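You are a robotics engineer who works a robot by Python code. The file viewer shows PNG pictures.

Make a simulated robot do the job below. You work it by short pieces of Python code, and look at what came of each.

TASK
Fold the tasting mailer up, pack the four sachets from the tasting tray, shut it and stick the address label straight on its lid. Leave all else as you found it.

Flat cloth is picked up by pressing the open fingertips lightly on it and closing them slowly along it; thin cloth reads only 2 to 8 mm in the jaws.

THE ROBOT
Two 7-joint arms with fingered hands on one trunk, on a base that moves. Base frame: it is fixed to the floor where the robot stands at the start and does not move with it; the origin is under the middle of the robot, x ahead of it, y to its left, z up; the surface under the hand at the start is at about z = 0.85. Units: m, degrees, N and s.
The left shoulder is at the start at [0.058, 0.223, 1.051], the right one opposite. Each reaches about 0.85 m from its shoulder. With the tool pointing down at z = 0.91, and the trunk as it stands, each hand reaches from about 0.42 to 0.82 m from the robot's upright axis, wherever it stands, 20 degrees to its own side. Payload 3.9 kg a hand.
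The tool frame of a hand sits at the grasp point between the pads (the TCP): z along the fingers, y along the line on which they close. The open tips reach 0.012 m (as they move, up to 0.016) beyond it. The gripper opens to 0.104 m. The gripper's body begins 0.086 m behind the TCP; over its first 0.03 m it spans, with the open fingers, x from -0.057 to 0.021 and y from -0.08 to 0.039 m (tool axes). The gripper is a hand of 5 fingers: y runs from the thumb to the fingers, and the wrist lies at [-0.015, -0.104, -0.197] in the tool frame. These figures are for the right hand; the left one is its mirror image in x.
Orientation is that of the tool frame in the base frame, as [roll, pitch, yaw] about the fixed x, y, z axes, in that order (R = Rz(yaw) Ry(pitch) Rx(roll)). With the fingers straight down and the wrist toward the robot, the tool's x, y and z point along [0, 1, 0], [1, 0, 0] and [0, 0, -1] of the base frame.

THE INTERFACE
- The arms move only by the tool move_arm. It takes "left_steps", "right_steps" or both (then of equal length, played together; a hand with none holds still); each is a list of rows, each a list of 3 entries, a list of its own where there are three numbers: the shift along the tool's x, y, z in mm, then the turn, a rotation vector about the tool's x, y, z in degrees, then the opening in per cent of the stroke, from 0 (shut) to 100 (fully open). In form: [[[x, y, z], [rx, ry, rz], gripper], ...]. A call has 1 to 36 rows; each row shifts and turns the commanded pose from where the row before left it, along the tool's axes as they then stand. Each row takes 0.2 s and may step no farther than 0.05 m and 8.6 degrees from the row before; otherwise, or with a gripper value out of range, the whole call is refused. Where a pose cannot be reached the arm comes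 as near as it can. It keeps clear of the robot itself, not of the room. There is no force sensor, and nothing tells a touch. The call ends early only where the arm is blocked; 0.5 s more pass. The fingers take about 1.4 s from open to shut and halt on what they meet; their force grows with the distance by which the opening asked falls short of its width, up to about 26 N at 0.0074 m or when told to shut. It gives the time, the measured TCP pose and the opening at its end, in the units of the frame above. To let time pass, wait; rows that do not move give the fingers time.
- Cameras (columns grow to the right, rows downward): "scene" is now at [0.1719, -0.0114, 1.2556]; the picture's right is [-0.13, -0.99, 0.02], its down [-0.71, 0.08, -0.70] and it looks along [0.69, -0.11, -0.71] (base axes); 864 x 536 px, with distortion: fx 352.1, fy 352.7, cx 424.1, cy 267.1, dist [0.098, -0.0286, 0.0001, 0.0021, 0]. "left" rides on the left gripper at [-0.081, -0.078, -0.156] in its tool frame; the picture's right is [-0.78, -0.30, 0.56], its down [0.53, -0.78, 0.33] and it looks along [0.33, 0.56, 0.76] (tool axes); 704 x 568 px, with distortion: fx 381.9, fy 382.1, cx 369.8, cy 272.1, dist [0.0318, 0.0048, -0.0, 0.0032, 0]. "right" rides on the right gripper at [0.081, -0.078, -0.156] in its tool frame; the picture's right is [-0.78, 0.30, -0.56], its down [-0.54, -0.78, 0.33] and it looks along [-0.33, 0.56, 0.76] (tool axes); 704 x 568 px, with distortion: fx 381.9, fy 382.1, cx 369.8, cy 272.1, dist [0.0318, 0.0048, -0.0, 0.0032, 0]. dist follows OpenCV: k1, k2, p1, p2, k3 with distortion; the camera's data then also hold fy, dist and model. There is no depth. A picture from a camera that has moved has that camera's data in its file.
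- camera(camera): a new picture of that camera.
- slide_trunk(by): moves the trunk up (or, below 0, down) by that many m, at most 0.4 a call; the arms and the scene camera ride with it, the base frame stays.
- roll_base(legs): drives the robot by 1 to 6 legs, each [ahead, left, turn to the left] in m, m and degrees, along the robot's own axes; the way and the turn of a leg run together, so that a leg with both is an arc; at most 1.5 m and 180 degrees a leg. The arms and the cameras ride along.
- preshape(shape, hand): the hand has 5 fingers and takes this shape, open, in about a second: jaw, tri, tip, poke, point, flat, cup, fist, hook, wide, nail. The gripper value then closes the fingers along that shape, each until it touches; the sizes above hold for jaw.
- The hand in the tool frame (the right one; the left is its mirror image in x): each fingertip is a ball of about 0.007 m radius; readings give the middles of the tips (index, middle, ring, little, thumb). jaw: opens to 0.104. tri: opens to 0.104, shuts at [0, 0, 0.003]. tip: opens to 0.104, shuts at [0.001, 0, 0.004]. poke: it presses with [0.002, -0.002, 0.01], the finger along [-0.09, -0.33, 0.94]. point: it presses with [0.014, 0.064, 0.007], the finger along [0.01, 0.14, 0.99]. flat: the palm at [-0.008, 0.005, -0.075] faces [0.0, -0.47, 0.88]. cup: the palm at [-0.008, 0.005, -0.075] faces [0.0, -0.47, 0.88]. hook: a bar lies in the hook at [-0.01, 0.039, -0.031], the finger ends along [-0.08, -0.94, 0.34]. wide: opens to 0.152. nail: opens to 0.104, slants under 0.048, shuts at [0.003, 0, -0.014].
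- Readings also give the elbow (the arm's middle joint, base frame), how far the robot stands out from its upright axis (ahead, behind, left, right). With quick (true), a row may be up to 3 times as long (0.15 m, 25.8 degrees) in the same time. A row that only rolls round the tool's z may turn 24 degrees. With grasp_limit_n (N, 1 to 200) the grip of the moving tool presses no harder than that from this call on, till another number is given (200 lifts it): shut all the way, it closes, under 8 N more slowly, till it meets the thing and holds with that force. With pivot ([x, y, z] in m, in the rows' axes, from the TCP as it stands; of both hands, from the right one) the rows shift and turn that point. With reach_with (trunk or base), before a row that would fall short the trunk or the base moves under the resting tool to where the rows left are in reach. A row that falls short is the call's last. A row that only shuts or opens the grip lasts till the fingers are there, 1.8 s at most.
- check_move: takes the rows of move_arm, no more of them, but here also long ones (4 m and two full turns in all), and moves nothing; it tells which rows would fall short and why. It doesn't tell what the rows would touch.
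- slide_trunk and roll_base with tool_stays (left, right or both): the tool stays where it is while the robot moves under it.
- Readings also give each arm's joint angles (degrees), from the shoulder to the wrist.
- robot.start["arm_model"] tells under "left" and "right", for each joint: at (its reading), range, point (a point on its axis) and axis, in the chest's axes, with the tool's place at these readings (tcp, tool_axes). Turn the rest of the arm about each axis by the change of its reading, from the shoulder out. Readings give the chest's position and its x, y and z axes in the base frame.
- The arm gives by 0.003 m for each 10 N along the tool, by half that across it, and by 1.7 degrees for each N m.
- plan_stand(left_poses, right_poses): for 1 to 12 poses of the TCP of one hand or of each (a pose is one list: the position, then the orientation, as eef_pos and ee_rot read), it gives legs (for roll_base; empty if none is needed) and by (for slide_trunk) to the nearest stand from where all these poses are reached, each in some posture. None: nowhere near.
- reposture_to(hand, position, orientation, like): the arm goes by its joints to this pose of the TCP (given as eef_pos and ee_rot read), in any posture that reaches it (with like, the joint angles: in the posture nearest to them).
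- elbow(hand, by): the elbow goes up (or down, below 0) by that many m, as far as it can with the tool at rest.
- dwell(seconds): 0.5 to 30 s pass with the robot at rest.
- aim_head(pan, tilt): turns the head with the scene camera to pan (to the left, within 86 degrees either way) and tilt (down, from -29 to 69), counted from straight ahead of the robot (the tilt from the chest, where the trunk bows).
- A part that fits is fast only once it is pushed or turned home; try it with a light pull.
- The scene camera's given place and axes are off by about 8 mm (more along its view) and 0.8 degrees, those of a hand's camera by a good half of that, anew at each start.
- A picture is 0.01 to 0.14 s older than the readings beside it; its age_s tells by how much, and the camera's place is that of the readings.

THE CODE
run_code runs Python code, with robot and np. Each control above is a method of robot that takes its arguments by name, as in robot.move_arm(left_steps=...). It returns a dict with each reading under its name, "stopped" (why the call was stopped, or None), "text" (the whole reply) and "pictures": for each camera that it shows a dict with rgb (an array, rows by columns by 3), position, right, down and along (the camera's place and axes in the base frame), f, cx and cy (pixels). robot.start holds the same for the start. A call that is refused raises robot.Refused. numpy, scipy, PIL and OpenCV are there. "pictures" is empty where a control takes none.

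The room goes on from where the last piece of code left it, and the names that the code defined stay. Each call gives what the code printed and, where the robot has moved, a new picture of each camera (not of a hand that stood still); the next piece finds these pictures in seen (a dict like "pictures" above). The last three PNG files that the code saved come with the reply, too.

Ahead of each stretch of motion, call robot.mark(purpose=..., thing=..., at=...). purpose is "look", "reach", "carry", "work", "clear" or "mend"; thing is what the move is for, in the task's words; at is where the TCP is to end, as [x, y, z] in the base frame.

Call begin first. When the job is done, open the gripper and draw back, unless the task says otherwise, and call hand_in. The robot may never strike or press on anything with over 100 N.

Request:
begin()

```text
The code runs in /workdir/runs/start0.
time_s: 0.0
left_eef_pos: [0.5035, 0.3262, 1.0696]
left_ee_rot: [-179.9, 0.2, 90.1]
left_gripper_width: 0.1037
left_shape: jaw
left_fingertips: [[-0.0051, 0.0578, 0.0031], [0.011, 0.0593, 0.0046], [0.028, 0.0601, -0.0005], [0.0432, 0.0572, -0.0188], [-0.0005, -0.0595, 0.0019]]
left_joint angles: [88.0, 50.1, -27.4, 103.8, 64.4, -115.3, 31.3]
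left_elbow: [0.2738, 0.472, 1.0237]
right_eef_pos: [0.5663, -0.1116, 1.0865]
right_ee_rot: [-179.9, 0.1, 90.0]
right_gripper_width: 0.1035
right_shape: jaw
right_fingertips: [[0.0063, 0.0578, 0.0023], [-0.0116, 0.0588, 0.0042], [-0.0277, 0.0593, -0.0006], [-0.0436, 0.057, -0.0193], [-0.0004, -0.0584, 0.0018]]
right_joint angles: [111.7, 27.3, -63.2, 89.9, -112.7, 103.6, -125.4]
right_elbow: [0.3487, -0.3587, 1.1245]
trunk travel left (down, up): [-0.175, 0.216]
robot x, y, heading: [-0.0029, -0.0033, -0.3]
stands out: [0.642, 0.423, 0.55, 0.434]
chest position: [0.0208, 0.0016, 1.0576]
chest axes: [[0.9856, -0.0002, -0.1688], [0.0, 1.0, -0.0009], [0.1688, 0.0009, 0.9856]]
head pan, tilt: [-7.5, 35.7]
at 0 s; pictures: scene, right, left
```

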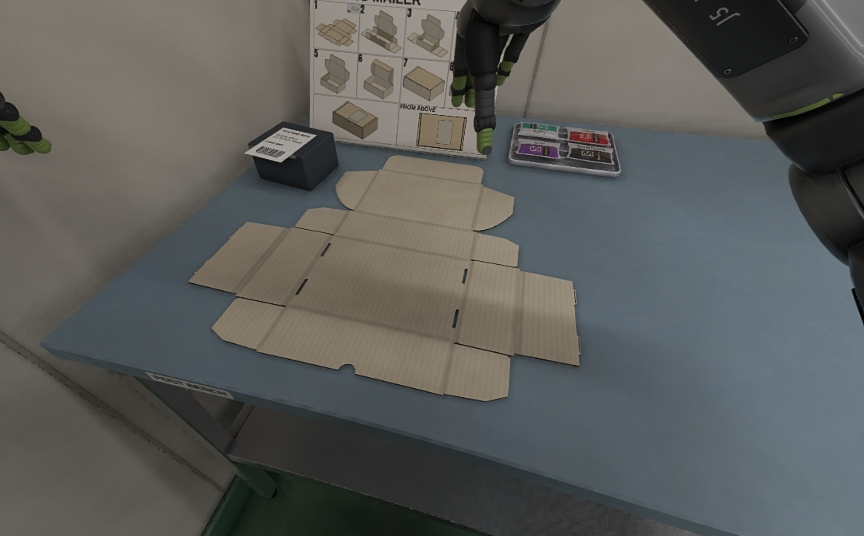

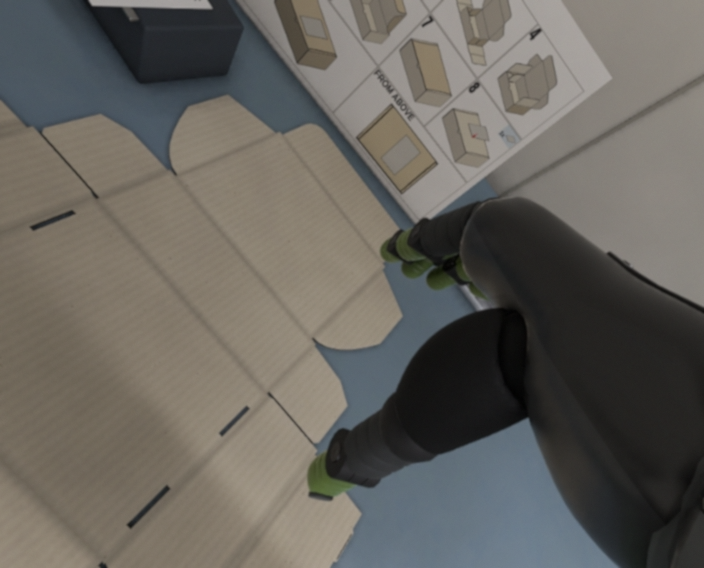

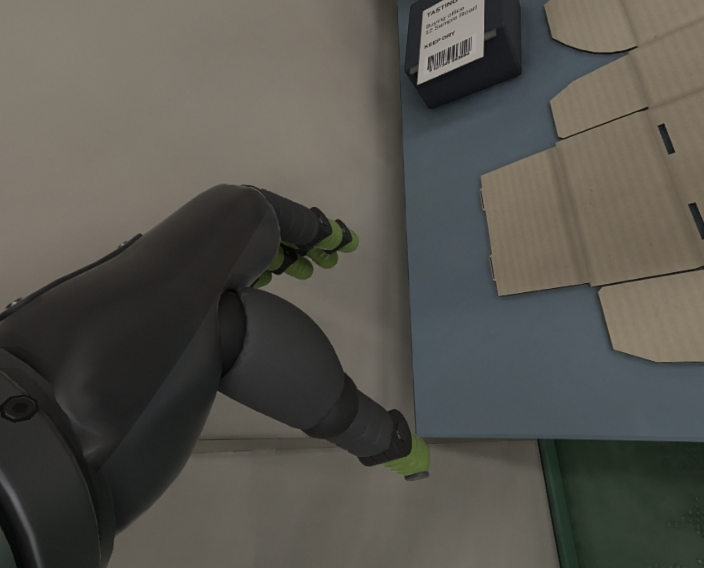

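```python
import numpy as np, cv2
from PIL import Image
print(robot.start.keys())
P=robot.start['pictures']
for k,v in P.items():
    print(k,{a:(b if a!='rgb' else b.shape) for a,b in v.items()})
print(robot.start['arm_model'])
def crop(img,x0,y0,x1,y1,s,name):
    im=Image.fromarray(img[y0:y1,x0:x1]).resize(((x1-x0)*s,(y1-y0)*s),Image.LANCZOS); im.save(name); return im
crop(P['scene']['rgb'],290,0,510,170,6,'a.png')
crop(P['right']['rgb'],240,0,620,240,4,'b.png')
crop(P['scene']['rgb'],170,100,640,420,3,'c.png')
```

```text
dict_keys(['stopped', 'text', 'time_s', 'left_eef_pos', 'left_ee_rot', 'left_gripper_width', 'left_shape', 'left_fingertips', 'left_joint angles', 'left_elbow', 'right_eef_pos', 'right_ee_rot', 'right_gripper_width', 'right_shape', 'right_fingertips', 'right_joint angles', 'right_elbow', 'trunk travel left (down, up)', 'robot x, y, heading', 'stands out', 'chest position', 'chest axes', 'head pan, tilt', 'pictures', 'arm_model'])
scene {'position': array([ 0.1719, -0.0114,  1.2556]), 'right': array([-0.1284, -0.9915,  0.0229]), 'down': array([-0.708 ,  0.0755, -0.7022]), 'along': array([ 0.6945, -0.1064, -0.7116]), 'f': 352.1, 'cx': 424.1, 'cy': 267.1, 'fy': 352.7, 'dist': array([ 0.098 , -0.0286,  0.0001,  0.0021,  0.    ]), 'model': 'radial', 'age_s': 0.049, 'rgb': (536, 864, 3)}
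right {'position': array([ 0.4903, -0.0294,  1.2428]), 'right': array([ 0.2974, -0.7754,  0.557 ]), 'down': array([-0.7766, -0.5358, -0.3313]), 'along': array([ 0.5554, -0.334 , -0.7616]), 'f': 381.9, 'cx': 369.8, 'cy': 272.1, 'fy': 382.1, 'dist': array([ 0.0318,  0.0048, -0.    ,  0.0032,  0.    ]), 'model': 'radial', 'age_s': 0.049, 'rgb': (568, 704, 3)}
left {'position': array([0.4274, 0.2443, 1.2264]), 'right': array([-0.2975, -0.7766, -0.5553]), 'down': array([-0.7776,  0.5346, -0.331 ]), 'along': array([ 0.5538,  0.3334, -0.763 ]), 'f': 381.9, 'cx': 369.8, 'cy': 272.1, 'fy': 382.1, 'dist': array([ 0.0318,  0.0048, -0.    ,  0.0032,  0.    ]), 'model': 'radial', 'age_s': 0.044, 'rgb': (568, 704, 3)}
{'left': {'at': [88.01, 50.14, -27.39, 103.84, 64.43, -115.3, 31.33], 'range': [[-66.0, 170.0], [-23.0, 147.0], [-147.0, 147.0], [2.0, 144.0], [-164.0, 164.0], [-115.0, 115.0], [-172.0, 172.0]], 'point': [[0.0374, 0.1526, 0.0005], [0.0374, 0.2221, 0.0005], [0.1004, 0.2976, -0.0014], [0.2549, 0.4677, 0.0115], [0.2902, 0.4356, 0.098], [0.3349, 0.3389, 0.2738], [0.375, 0.3389, 0.2362]], 'axis': [[0.0002, -1.0, -0.0009], [0.0324, -0.0009, 0.9995], [-0.6405, -0.7677, 0.0201], [0.6664, -0.5685, -0.4824], [-0.2175, 0.4706, -0.8551], [-0.3557, -0.854, -0.3796], [-0.7288, -0.0008, 0.6847]], 'slides': [False, False, False, False, False, False, False], 'tcp': [0.4714, 0.3241, 0.0972], 'tool_axes': [[-0.0003, 1.0, 0.0008], [0.9854, 0.0002, 0.17], [0.17, 0.0008, -0.9854]]}, 'right': {'at': [111.74, 27.33, -63.18, 89.87, -112.69, 103.63, -125.43], 'range': [[-66.0, 170.0], [-23.0, 147.0], [-147.0, 147.0], [2.0, 144.0], [-164.0, 164.0], [-115.0, 115.0], [-172.0, 172.0]], 'point': [[0.0375, -0.1545, 0.0002], [0.0375, -0.224, 0.0001], [0.1185, -0.2691, 0.0326], [0.3118, -0.3586, 0.1199],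 [0.349, -0.2913, 0.1819], [0.393, -0.1285, 0.2997], [0.4331, -0.1285, 0.262]], 'axis': [[0.0002, -1.0, -0.0009], [0.3726, 0.0009, -0.928], [0.8245, -0.4593, 0.3306], [-0.5247, -0.4016, 0.7507], [0.2139, 0.7913, 0.5728], [-0.5579, 0.5802, -0.5933], [0.7289, 0.0008, -0.6846]], 'slides': [False, False, False, False, False, False, False], 'tcp': [0.5295, -0.1133, 0.1231], 'tool_axes': [[-0.0001, 1.0, 0.001], [0.9854, -0.0001, 0.1701], [0.1701, 0.001, -0.9854]]}}
at 0 s; pictures: a.png, b.png, c.png
```

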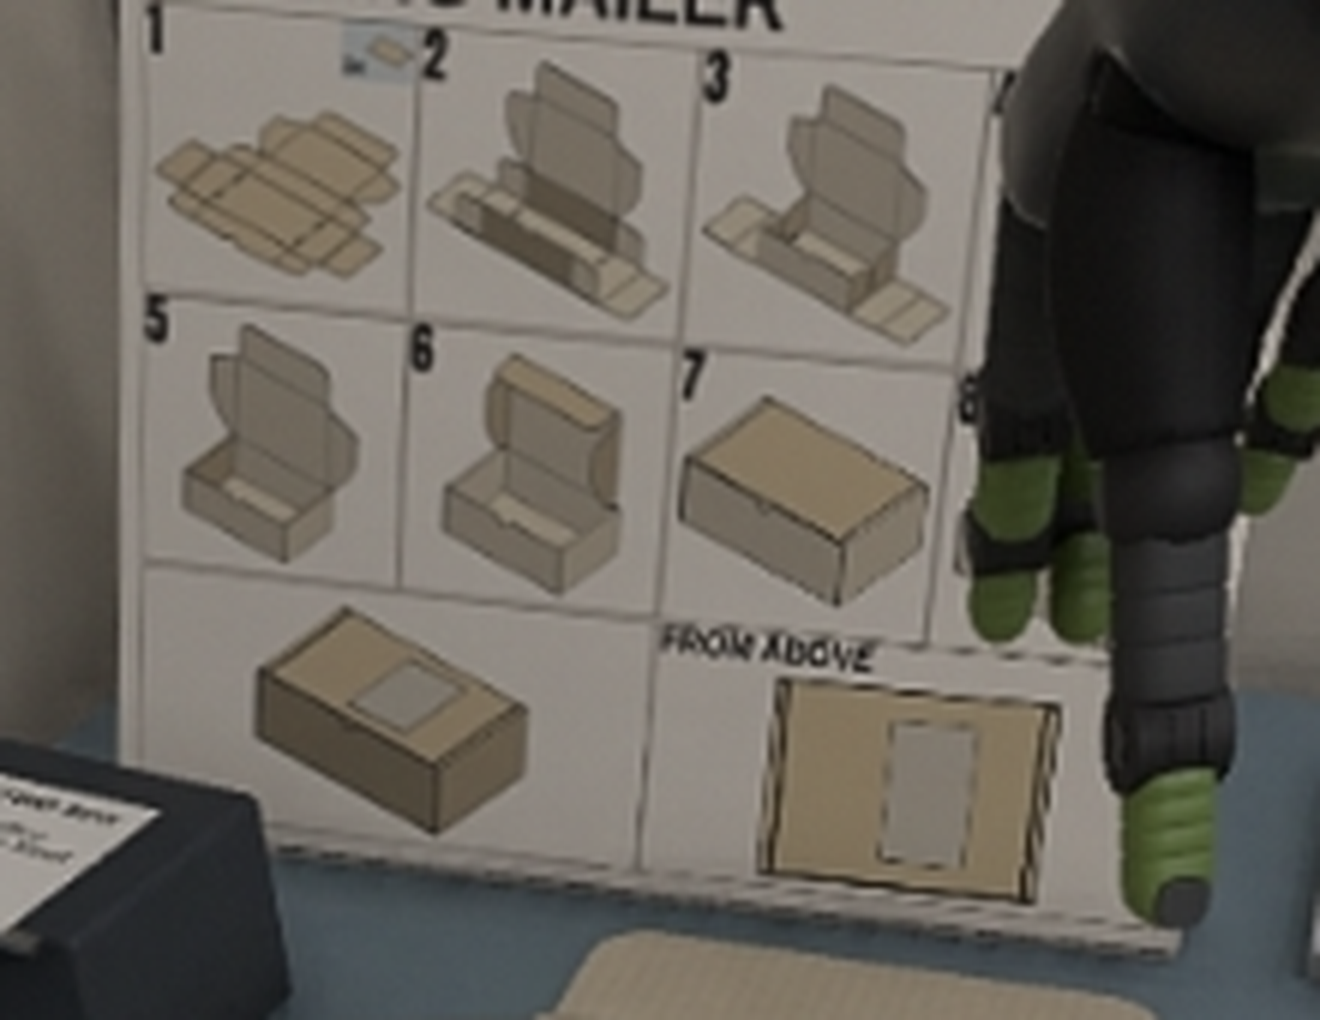

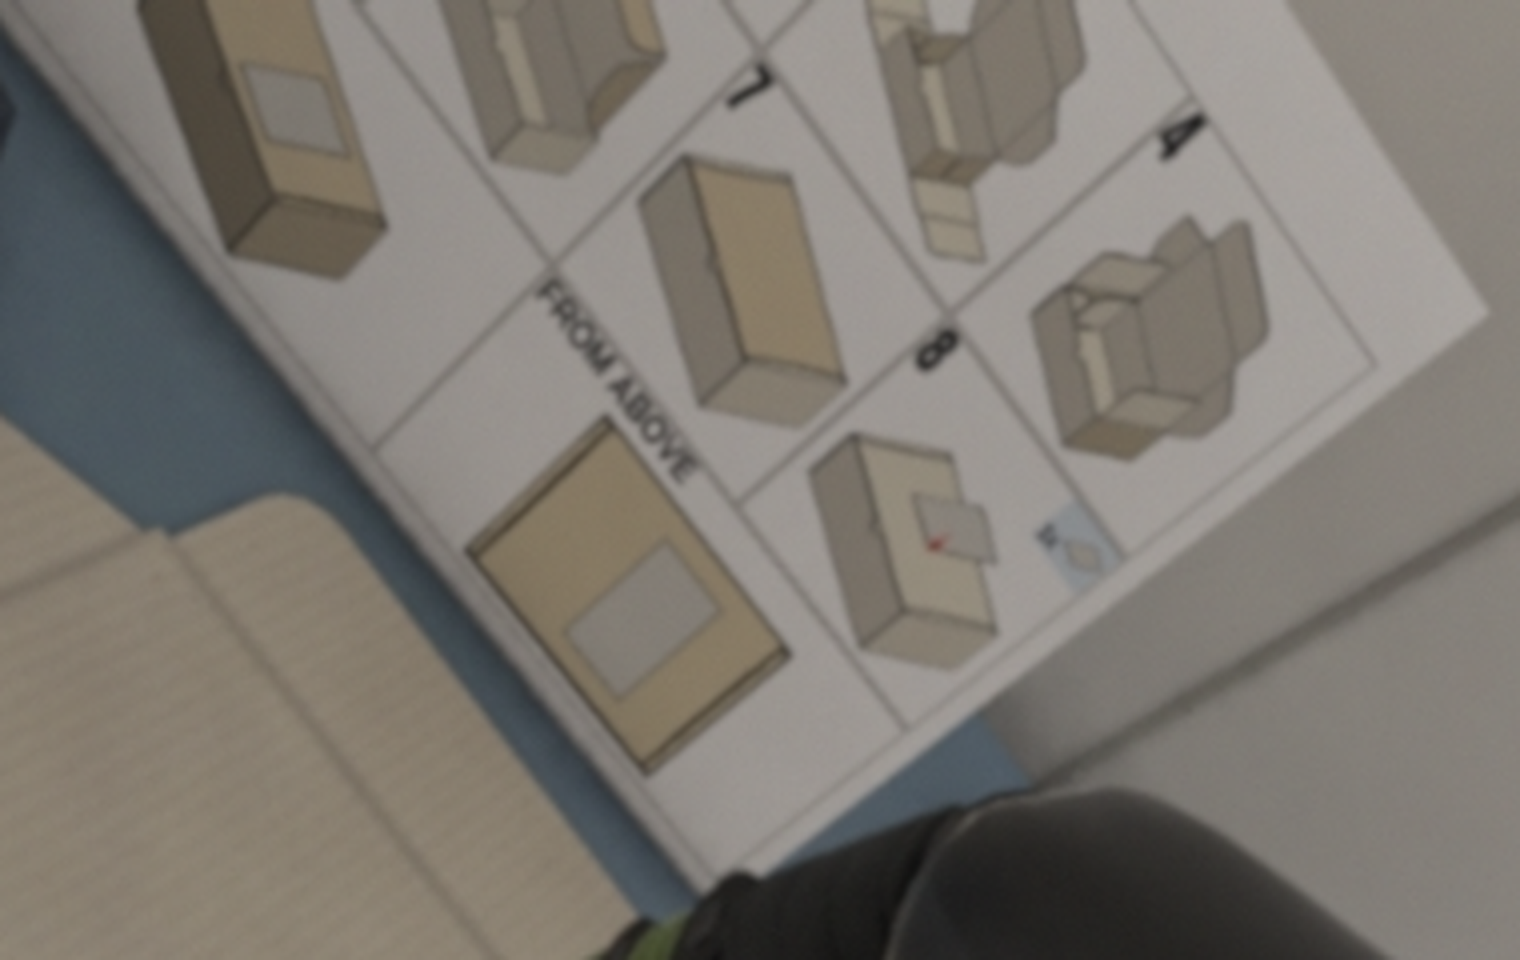

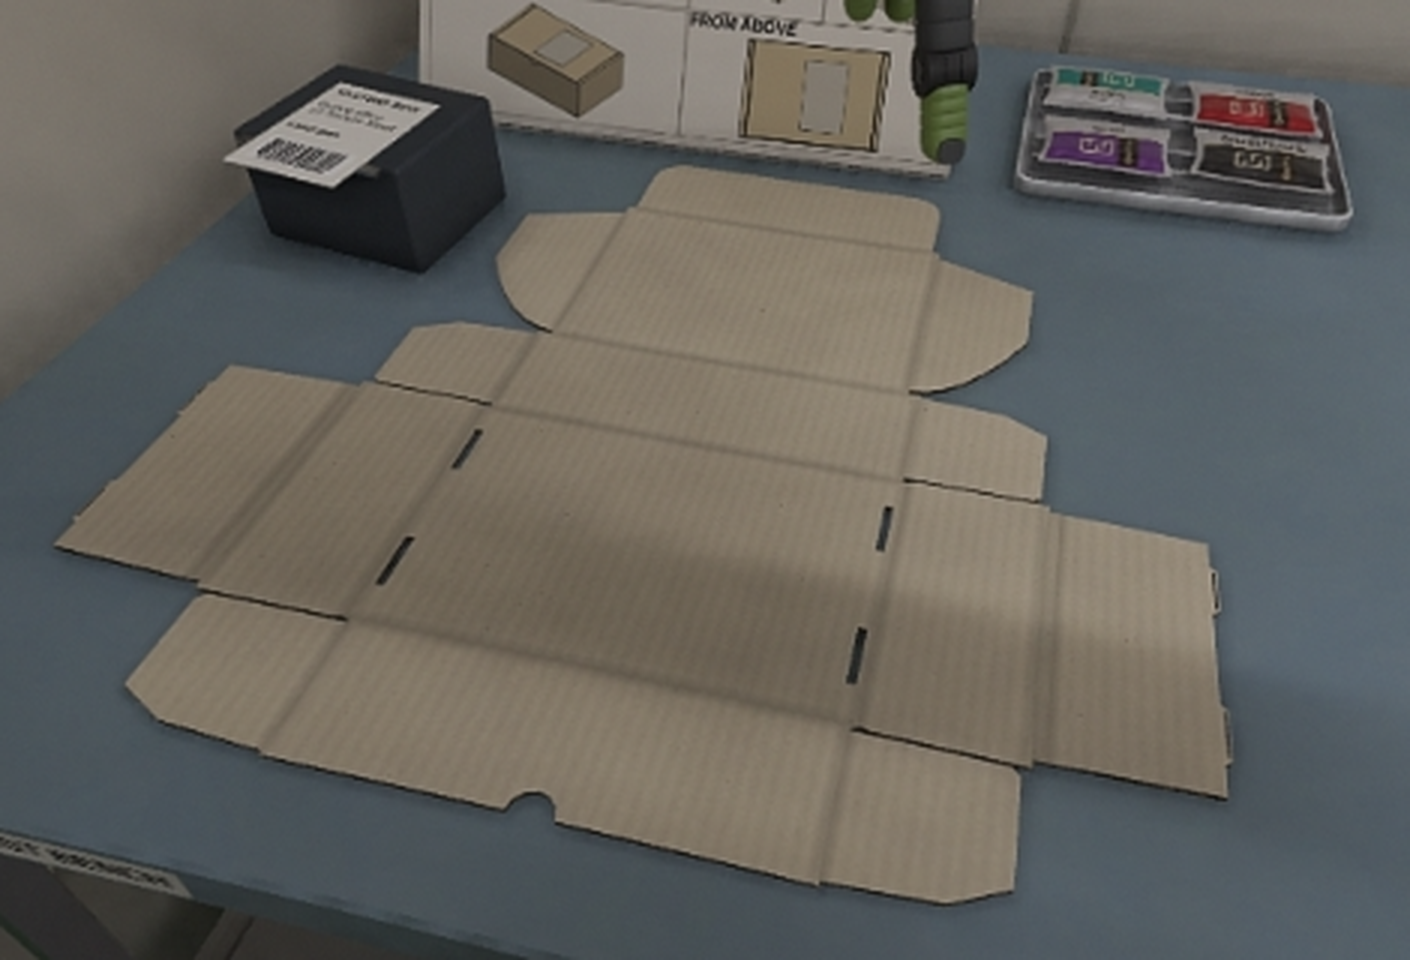

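```python
from scipy.spatial.transform import Rotation as Rot
from scipy.optimize import least_squares
def KD(c):
    return np.array([[c['f'],0,c['cx']],[0,c.get('fy',c['f']),c['cy']],[0,0,1.]]), np.array(c['dist'],float)
def Rc(c):
    M=np.array([c['right'],c['down'],c['along']],float)
    U,_,Vt=np.linalg.svd(M); return U@Vt
def proj(c,X):
    X=np.atleast_2d(np.array(X,float)); K,D=KD(c)
    Y=(X-c['position'])@Rc(c).T
    x=Y[:,0]/Y[:,2]; y=Y[:,1]/Y[:,2]; r2=x*x+y*y
    k1,k2,p1,p2,k3=D
    rad=1+k1*r2+k2*r2**2+k3*r2**3
    xd=x*rad+2*p1*x*y+p2*(r2+2*x*x); yd=y*rad+p1*(r2+2*y*y)+2*p2*x*y
    out=np.stack([K[0,0]*xd+K[0,2],K[1,1]*yd+K[1,2]],1)
    out[(Y[:,2]<=0.005)|(r2>3.2)]=-1e4
    return out
def ray(c,uv):
    K,D=KD(c)
    p=cv2.undistortPointsIter(np.array(uv,float).reshape(-1,1,2),K,D,None,None,(3,50,1e-9)).reshape(-1,2)
    d=np.c_[p,np.ones(len(p))]@Rc(c); return d/np.linalg.norm(d,axis=1)[:,None]
def onz(c,uv,z):
    d=ray(c,uv); t=(z-c['position'][2])/d[:,2]; return c['position']+d*t[:,None]
def tri(obs):
    A=np.zeros((3,3));b=np.zeros(3)
    for c,uv in obs:
        d=ray(c,uv)[0]; M=np.eye(3)-np.outer(d,d); A+=M; b+=M@c['position']
    X=np.linalg.solve(A,b)
    return X,[np.round(proj(c,X)[0]-uv,1) for c,uv in obs]
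def ortho(c,z,x0,x1,y0,y1,res=0.0005):
    xs=np.arange(x1,x0,-res); ys=np.arange(y1,y0,-res)
    Y,X=np.meshgrid(ys,xs)
    uv=proj(c,np.c_[X.ravel(),Y.ravel(),np.full(X.size,z)]).reshape(X.shape+(2,)).astype(np.float32)
    im=cv2.remap(c['rgb'],uv[...,0],uv[...,1],cv2.INTER_CUBIC)
    return im
def grid(im,x0,x1,y0,y1,res,step=0.05):
    im=im.copy()
    for x in np.arange(np.ceil(x0/step)*step,x1,step):
        r=int(round((x1-x)/res)); cv2.line(im,(0,r),(12,r),(255,255,0),1); cv2.putText(im,'%.2f'%x,(14,r+4),0,0.4,(255,255,0),1)
        for y in np.arange(np.ceil(y0/step)*step,y1,step):
            cc=int(round((y1-y)/res)); cv2.drawMarker(im,(cc,r),(255,255,0),0,6,1)
    for y in np.arange(np.ceil(y0/step)*step,y1,step):
        cc=int(round((y1-y)/res)); cv2.putText(im,'%.2f'%y,(cc-15,14),0,0.4,(255,255,0),1)
    return im
for k in P:
    im=ortho(P[k],0.85,0.25,0.95,-0.35,0.35,0.0006)
    Image.fromarray(grid(im,0.25,0.95,-0.35,0.35,0.0006)).save('o_%s.png'%k)
```

```text
at 0 s; pictures: o_scene.png, o_right.png, o_left.png
```

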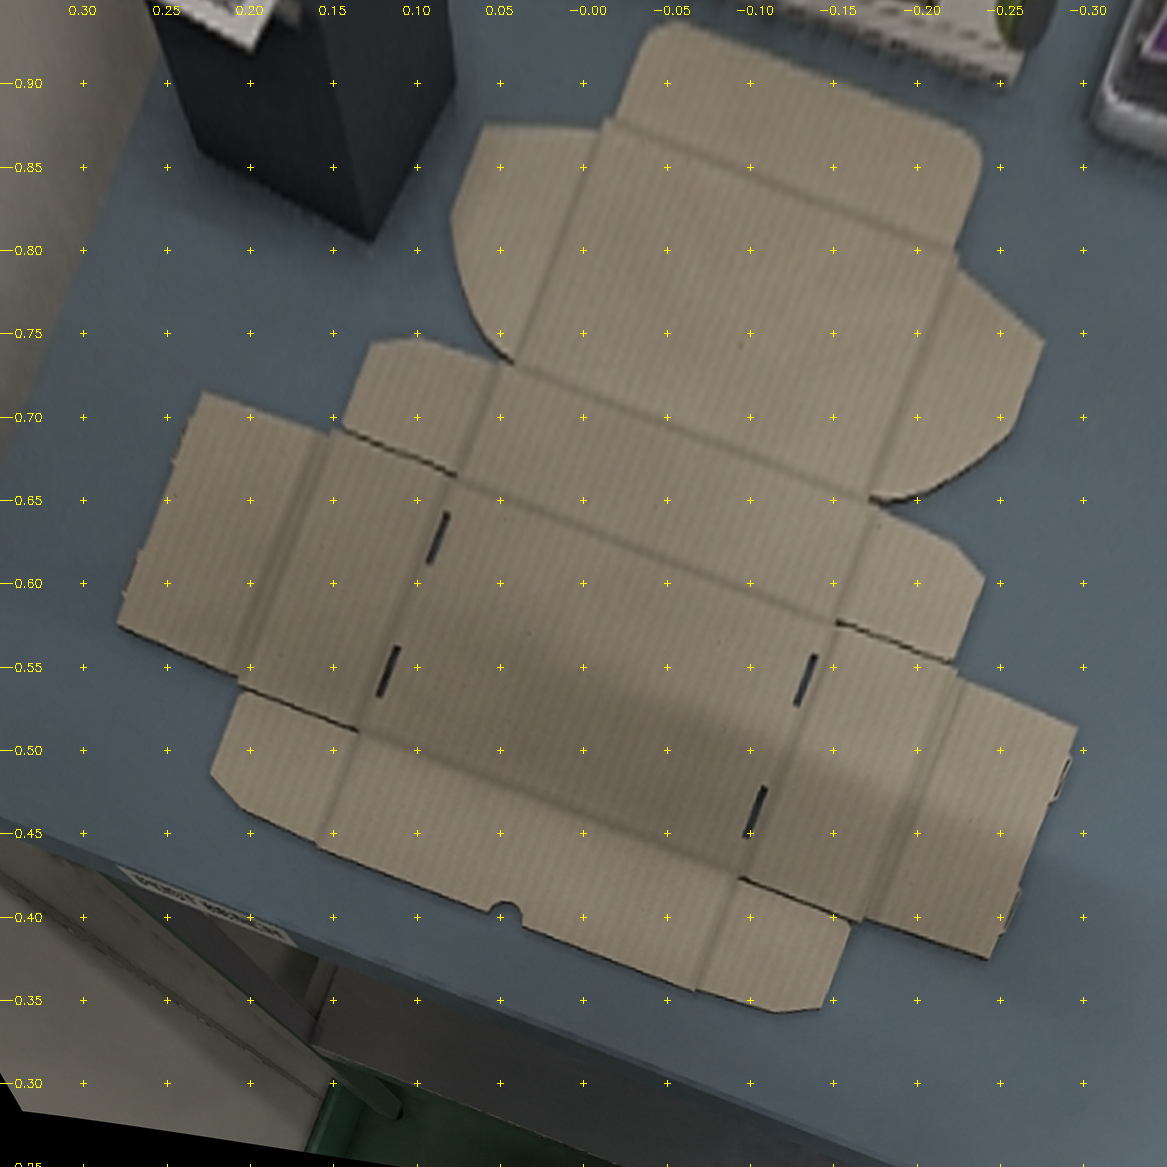

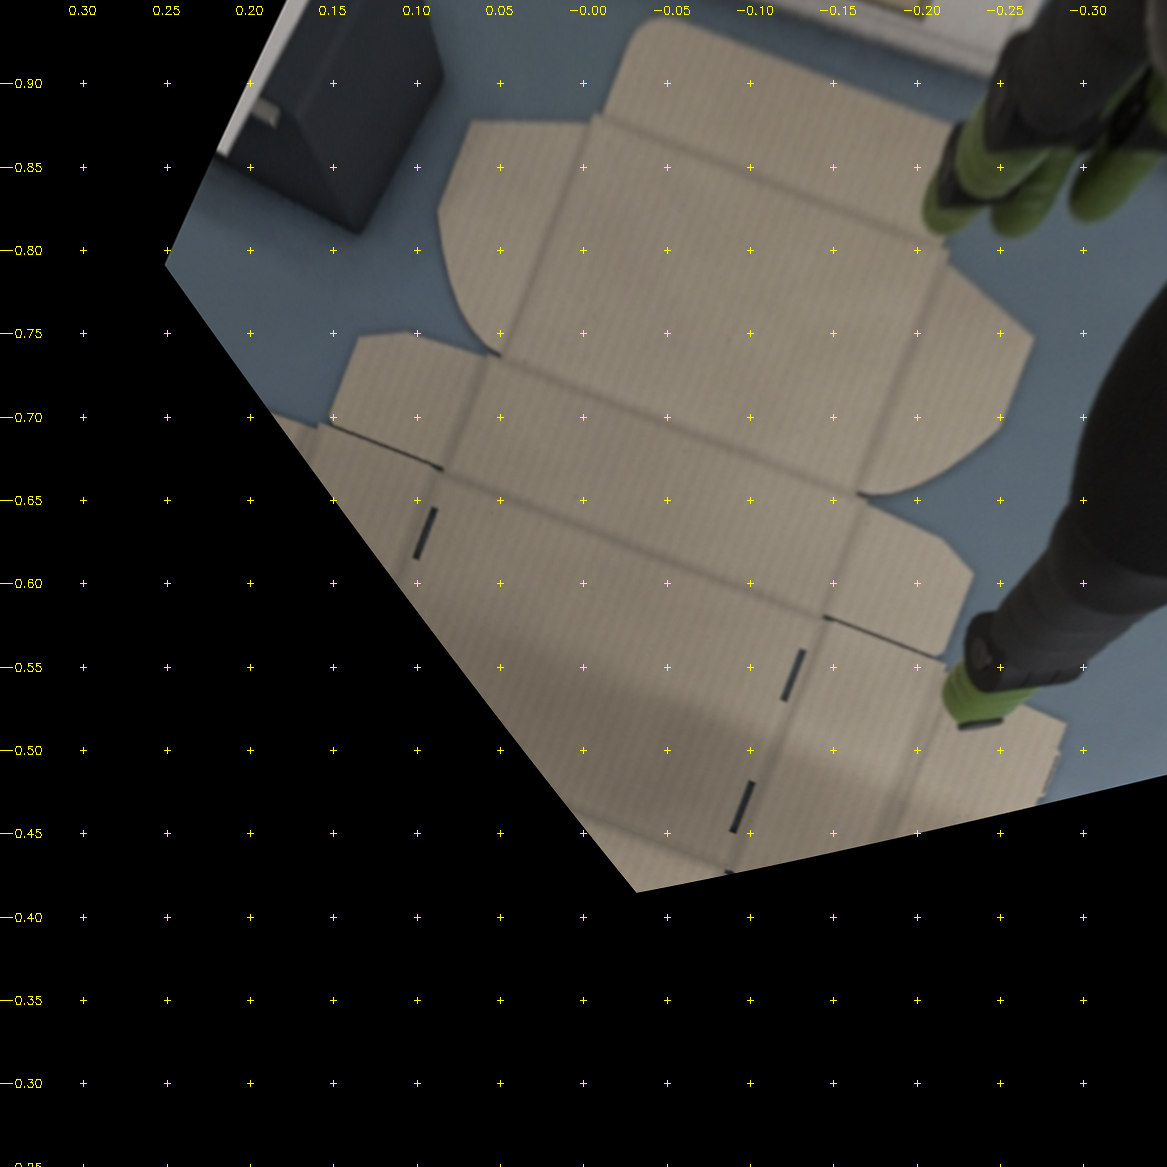

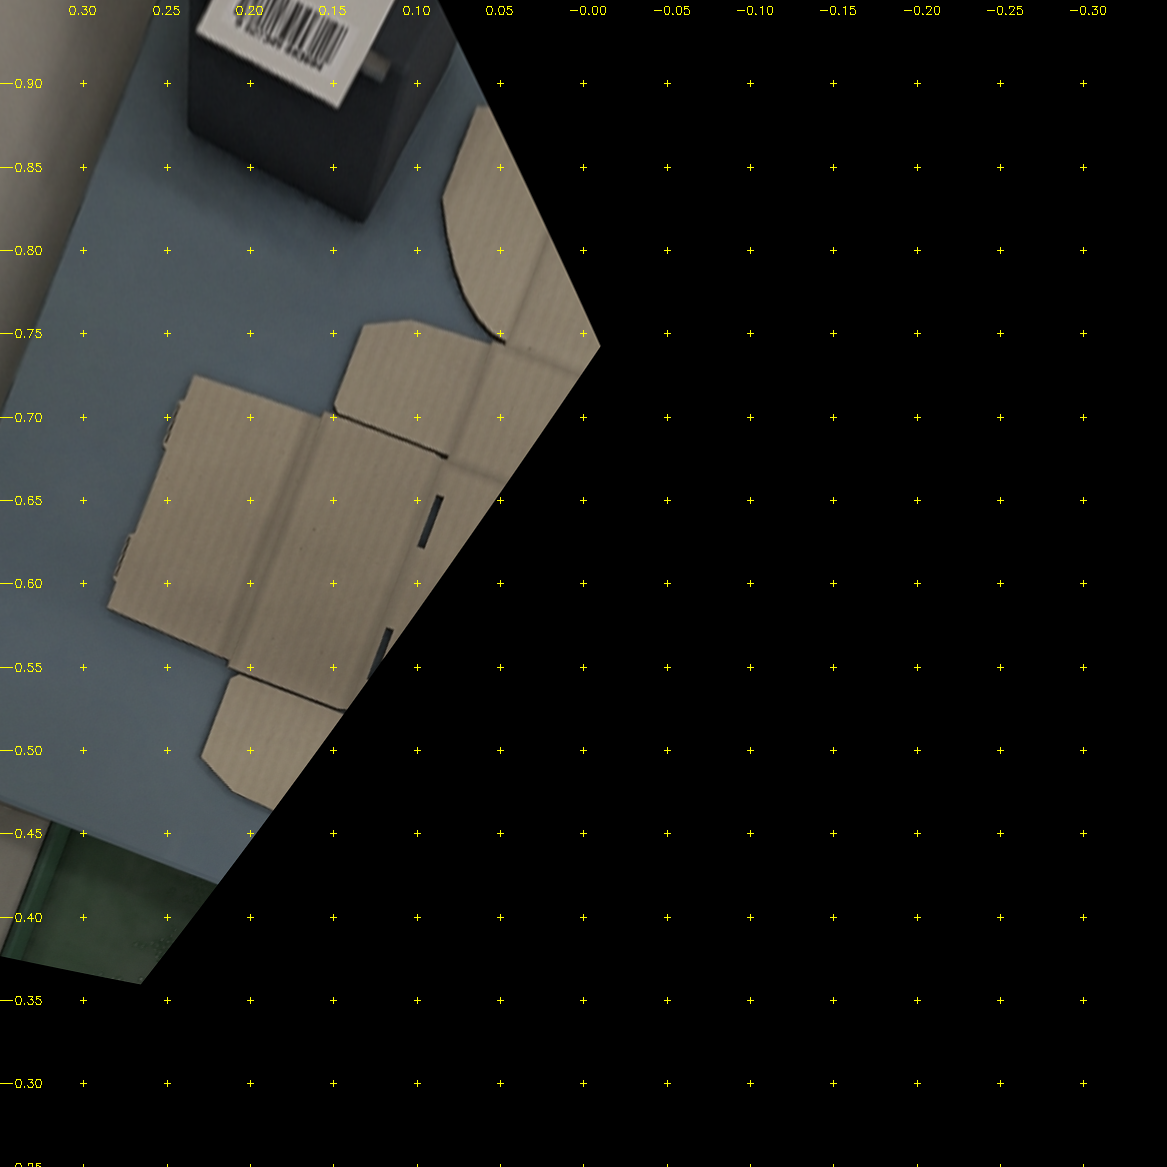

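```python
th=np.radians(-20.9); U=np.array([np.cos(th),np.sin(th),0]); V=np.array([-np.sin(th),np.cos(th),0])
O=np.array([0.546,-0.004,0.85])
def toT(X): X=np.atleast_2d(X)-O; return np.round(np.c_[X@U,X@V,X[:,2]],4)
print('robot',toT([0,0,0]),'elbow',toT(robot.start['left_elbow']))
print('baseboard top/bottom L',toT(onz(P['left'],[[541,445],[560,565]],0.1)),toT(onz(P['left'],[[555,445],[575,565]],0.0)))
print('baseboard scene',toT(onz(P['scene'],[[236,478],[200,534]],0.1)),toT(onz(P['scene'],[[252,490],[230,534]],0.0)))
print('table corner',toT(onz(P['left'],[[416,437],[400,50],[700,441]],0.85)),toT(onz(P['scene'],[[41,343],[730,534],[860,141],[500,118]],0.85)))
crop(P['left']['rgb'],400,0,704,380,4,'a.png')
crop(P['right']['rgb'],260,200,520,530,4,'b.png')
crop(P['left']['rgb'],240,170,460,500,4,'c.png')
```

```text
robot [[-0.5115 -0.191  -0.85  ]] elbow [[-0.4241  0.3476  0.1737]]
baseboard top/bottom L [[-0.2095  0.4257 -0.75  ]
 [-0.45    0.4318 -0.75  ]] [[-0.2097  0.4115 -0.85  ]
 [-0.467   0.4197 -0.85  ]]
baseboard scene [[-0.1686  0.4165 -0.75  ]
 [-0.2946  0.4282 -0.75  ]] [[-0.1703  0.4004 -0.85  ]
 [-0.2732  0.3987 -0.85  ]]
table corner [[-0.1973  0.3853  0.    ]
 [ 0.3664  0.3837  0.    ]
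 [-0.1975  0.1655  0.    ]] [[-0.2035  0.3705  0.    ]
 [-0.213  -0.4005  0.    ]
 [ 0.7061 -0.9415  0.    ]
 [ 0.6489 -0.1219  0.    ]]
at 0 s; pictures: a.png, b.png, c.png
```

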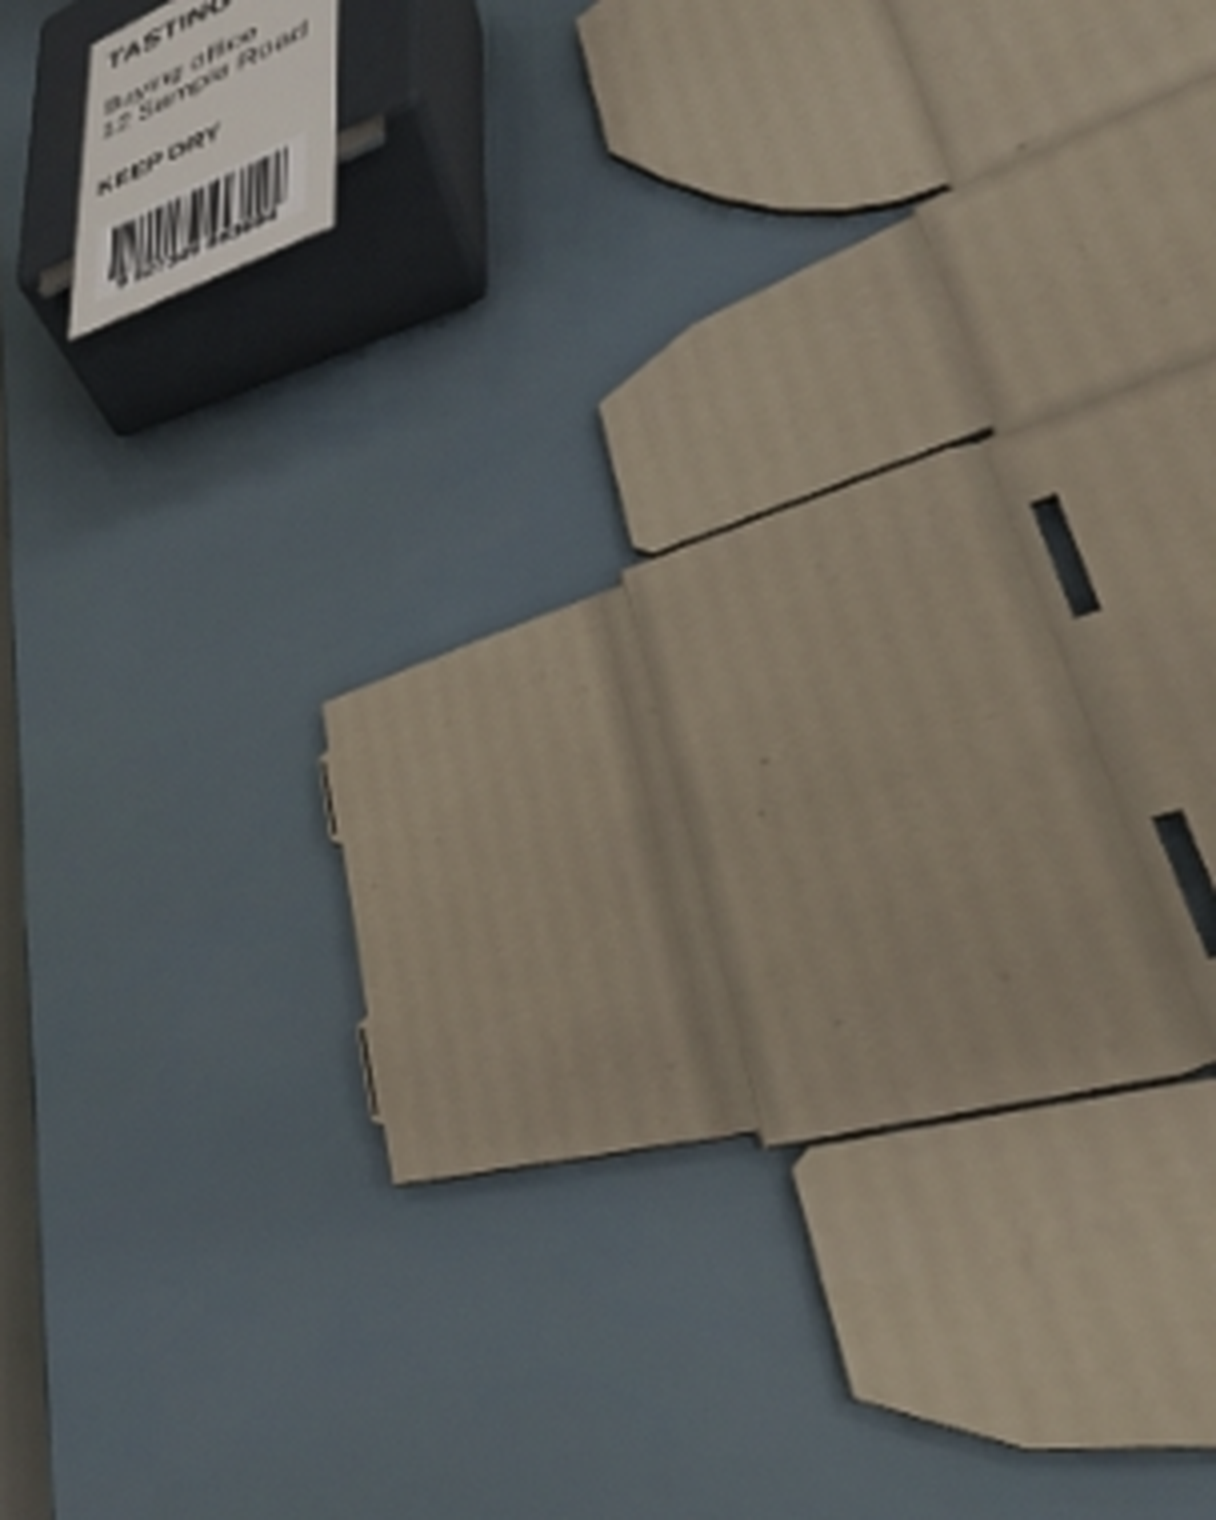

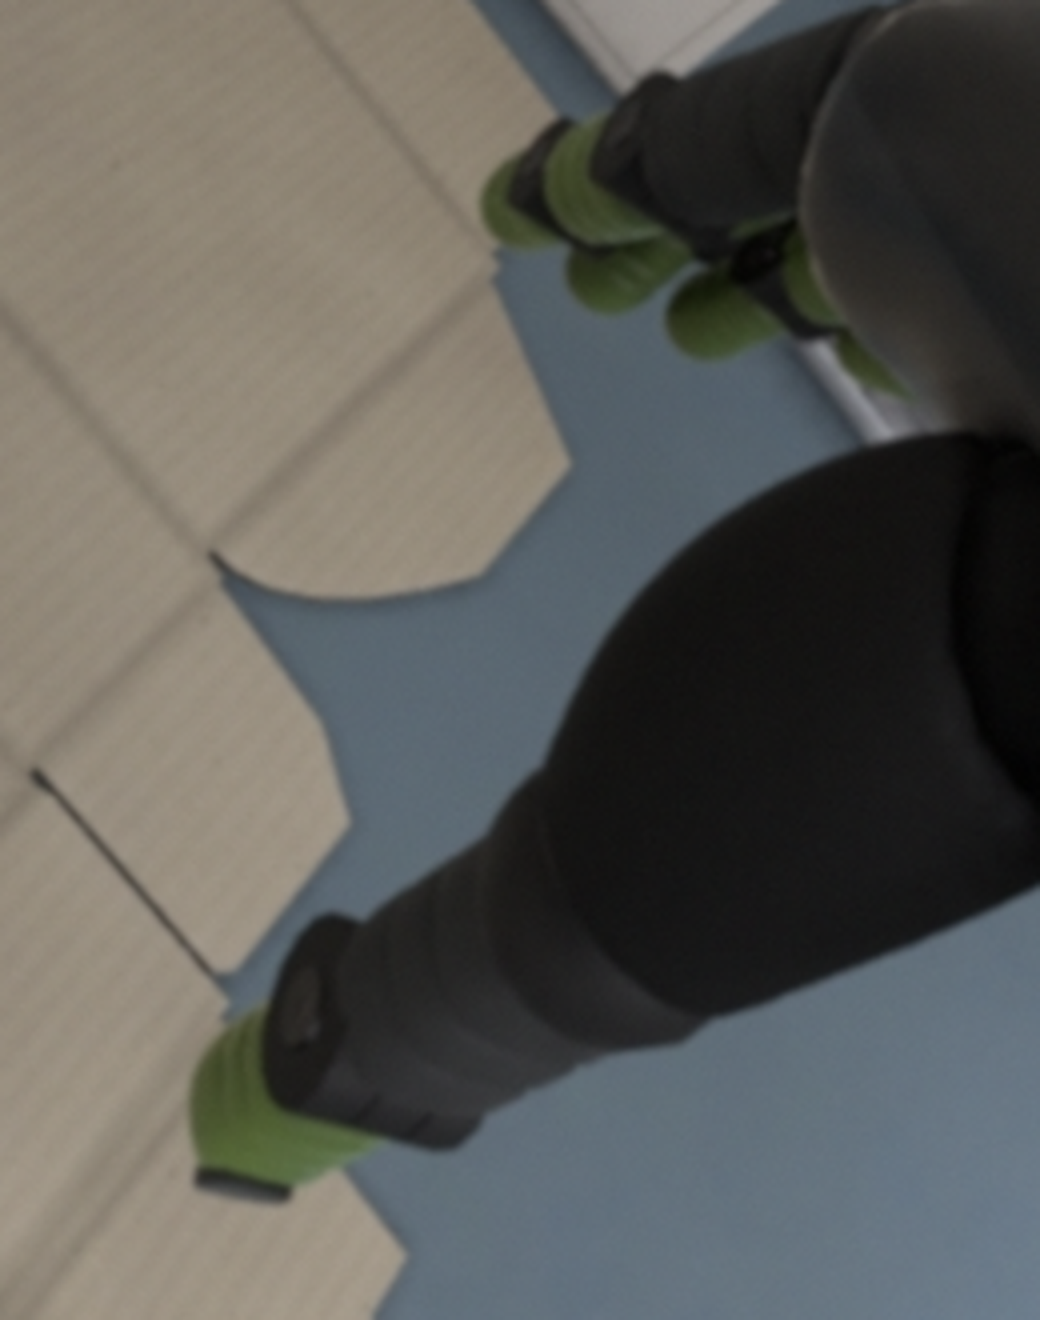

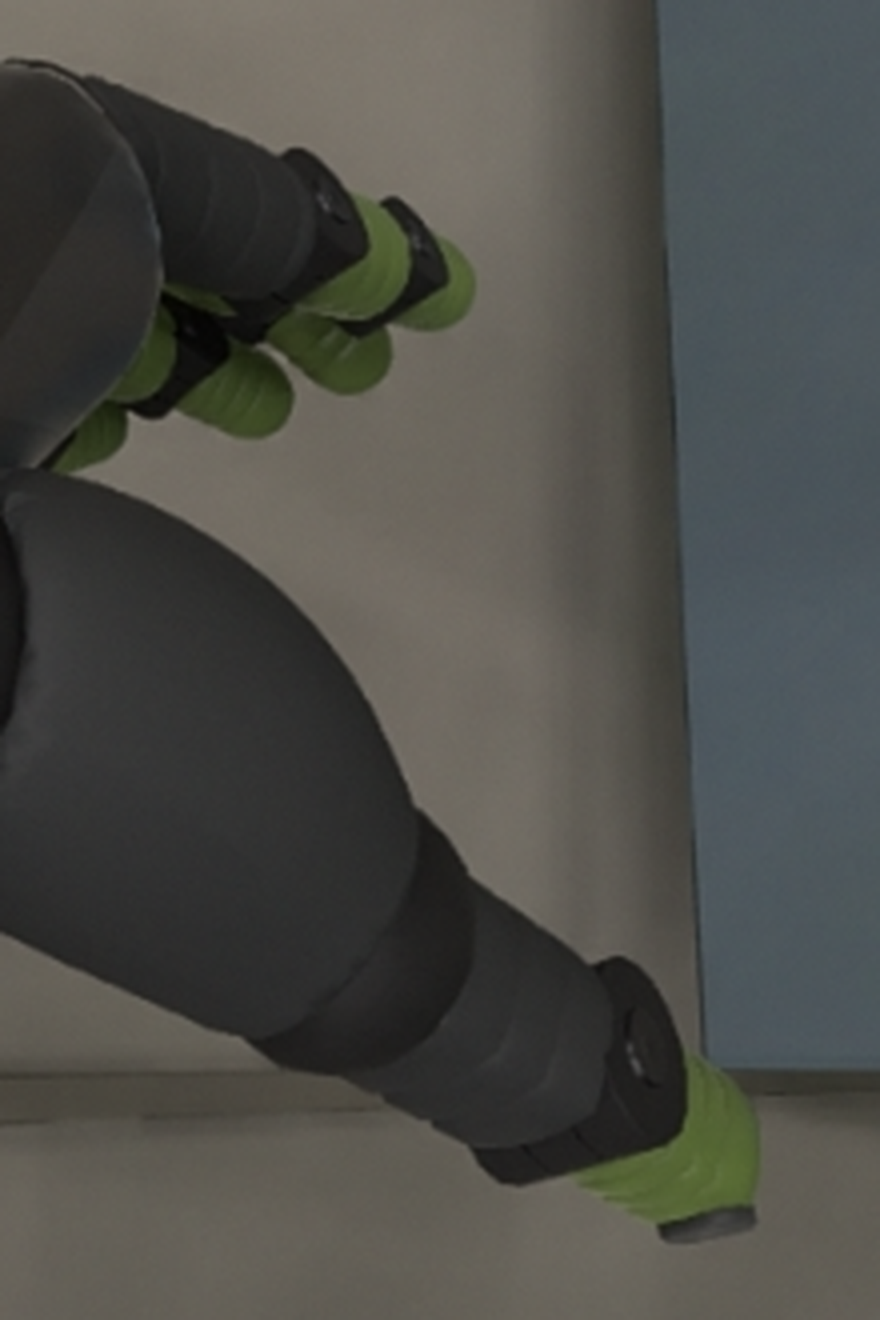

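```python
AM=robot.start['arm_model']
def fk_chest(h,q):
    m=AM[h]; R=np.eye(3); t=np.zeros(3); pts=[]; axs=[]
    for i in range(7):
        p=np.array(m['point'][i]); a=np.array(m['axis'][i]); a=a/np.linalg.norm(a)
        pts.append(R@p+t); axs.append(R@a)
        Ri=Rot.from_rotvec(a*np.radians(q[i]-m['at'][i])).as_matrix()
        t=R@(p-Ri@p)+t; R=R@Ri
    return R@np.array(m['tcp'])+t, R@np.array(m['tool_axes']).T, np.array(pts), np.array(axs)
def fk(h,q,st):
    C=np.array(st['chest axes']).T; c=np.array(st['chest position'])
    p,R,pts,_=fk_chest(h,q); return C@p+c, C@R, pts@C.T+c
for h in ('left','right'):
    p,R,pts=fk(h,robot.start[h+'_joint angles'],robot.start); print(p,np.round(pts,3))
def orthoT(c,z,u0,u1,v0,v1,res,O_=None,U_=None):
    O_=O if O_ is None else O_; U_=U if U_ is None else U_; V_=np.array([-U_[1],U_[0],0])
    us=np.arange(u1,u0,-res); vs=np.arange(v1,v0,-res)
    Vv,Uu=np.meshgrid(vs,us)
    X=np.array([O_[0],O_[1],z])+Uu.reshape(-1,1)*U_+Vv.reshape(-1,1)*V_
    uv=proj(c,X).reshape(Uu.shape+(2,)).astype(np.float32)
    return cv2.remap(c['rgb'],uv[...,0],uv[...,1],cv2.INTER_CUBIC)
for k in P:
    im=orthoT(P[k],0.852,-0.2,0.4,-0.3,0.3,0.0005)
    im=np.clip((im.astype(float)-40)*1.8,0,255).astype(np.uint8)
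    Image.fromarray(grid(im,-0.2,0.4,-0.3,0.3,0.0005)).save('o_%s.png'%k)
```

```text
[0.50202445 0.32559256 1.07338147] [[0.058 0.154 1.052]
 [0.058 0.224 1.052]
 [0.12  0.299 1.039]
 [0.274 0.469 1.025]
 [0.324 0.437 1.105]
 [0.397 0.341 1.271]
 [0.431 0.341 1.227]]
[ 0.56342884 -0.11127485  1.0892202 ] [[ 0.058 -0.153  1.052]
 [ 0.058 -0.222  1.052]
 [ 0.143 -0.267  1.07 ]
 [ 0.348 -0.357  1.123]
 [ 0.396 -0.289  1.178]
 [ 0.459 -0.126  1.286]
 [ 0.492 -0.126  1.242]]
at 0 s; pictures: o_scene.png, o_right.png, o_left.png
```

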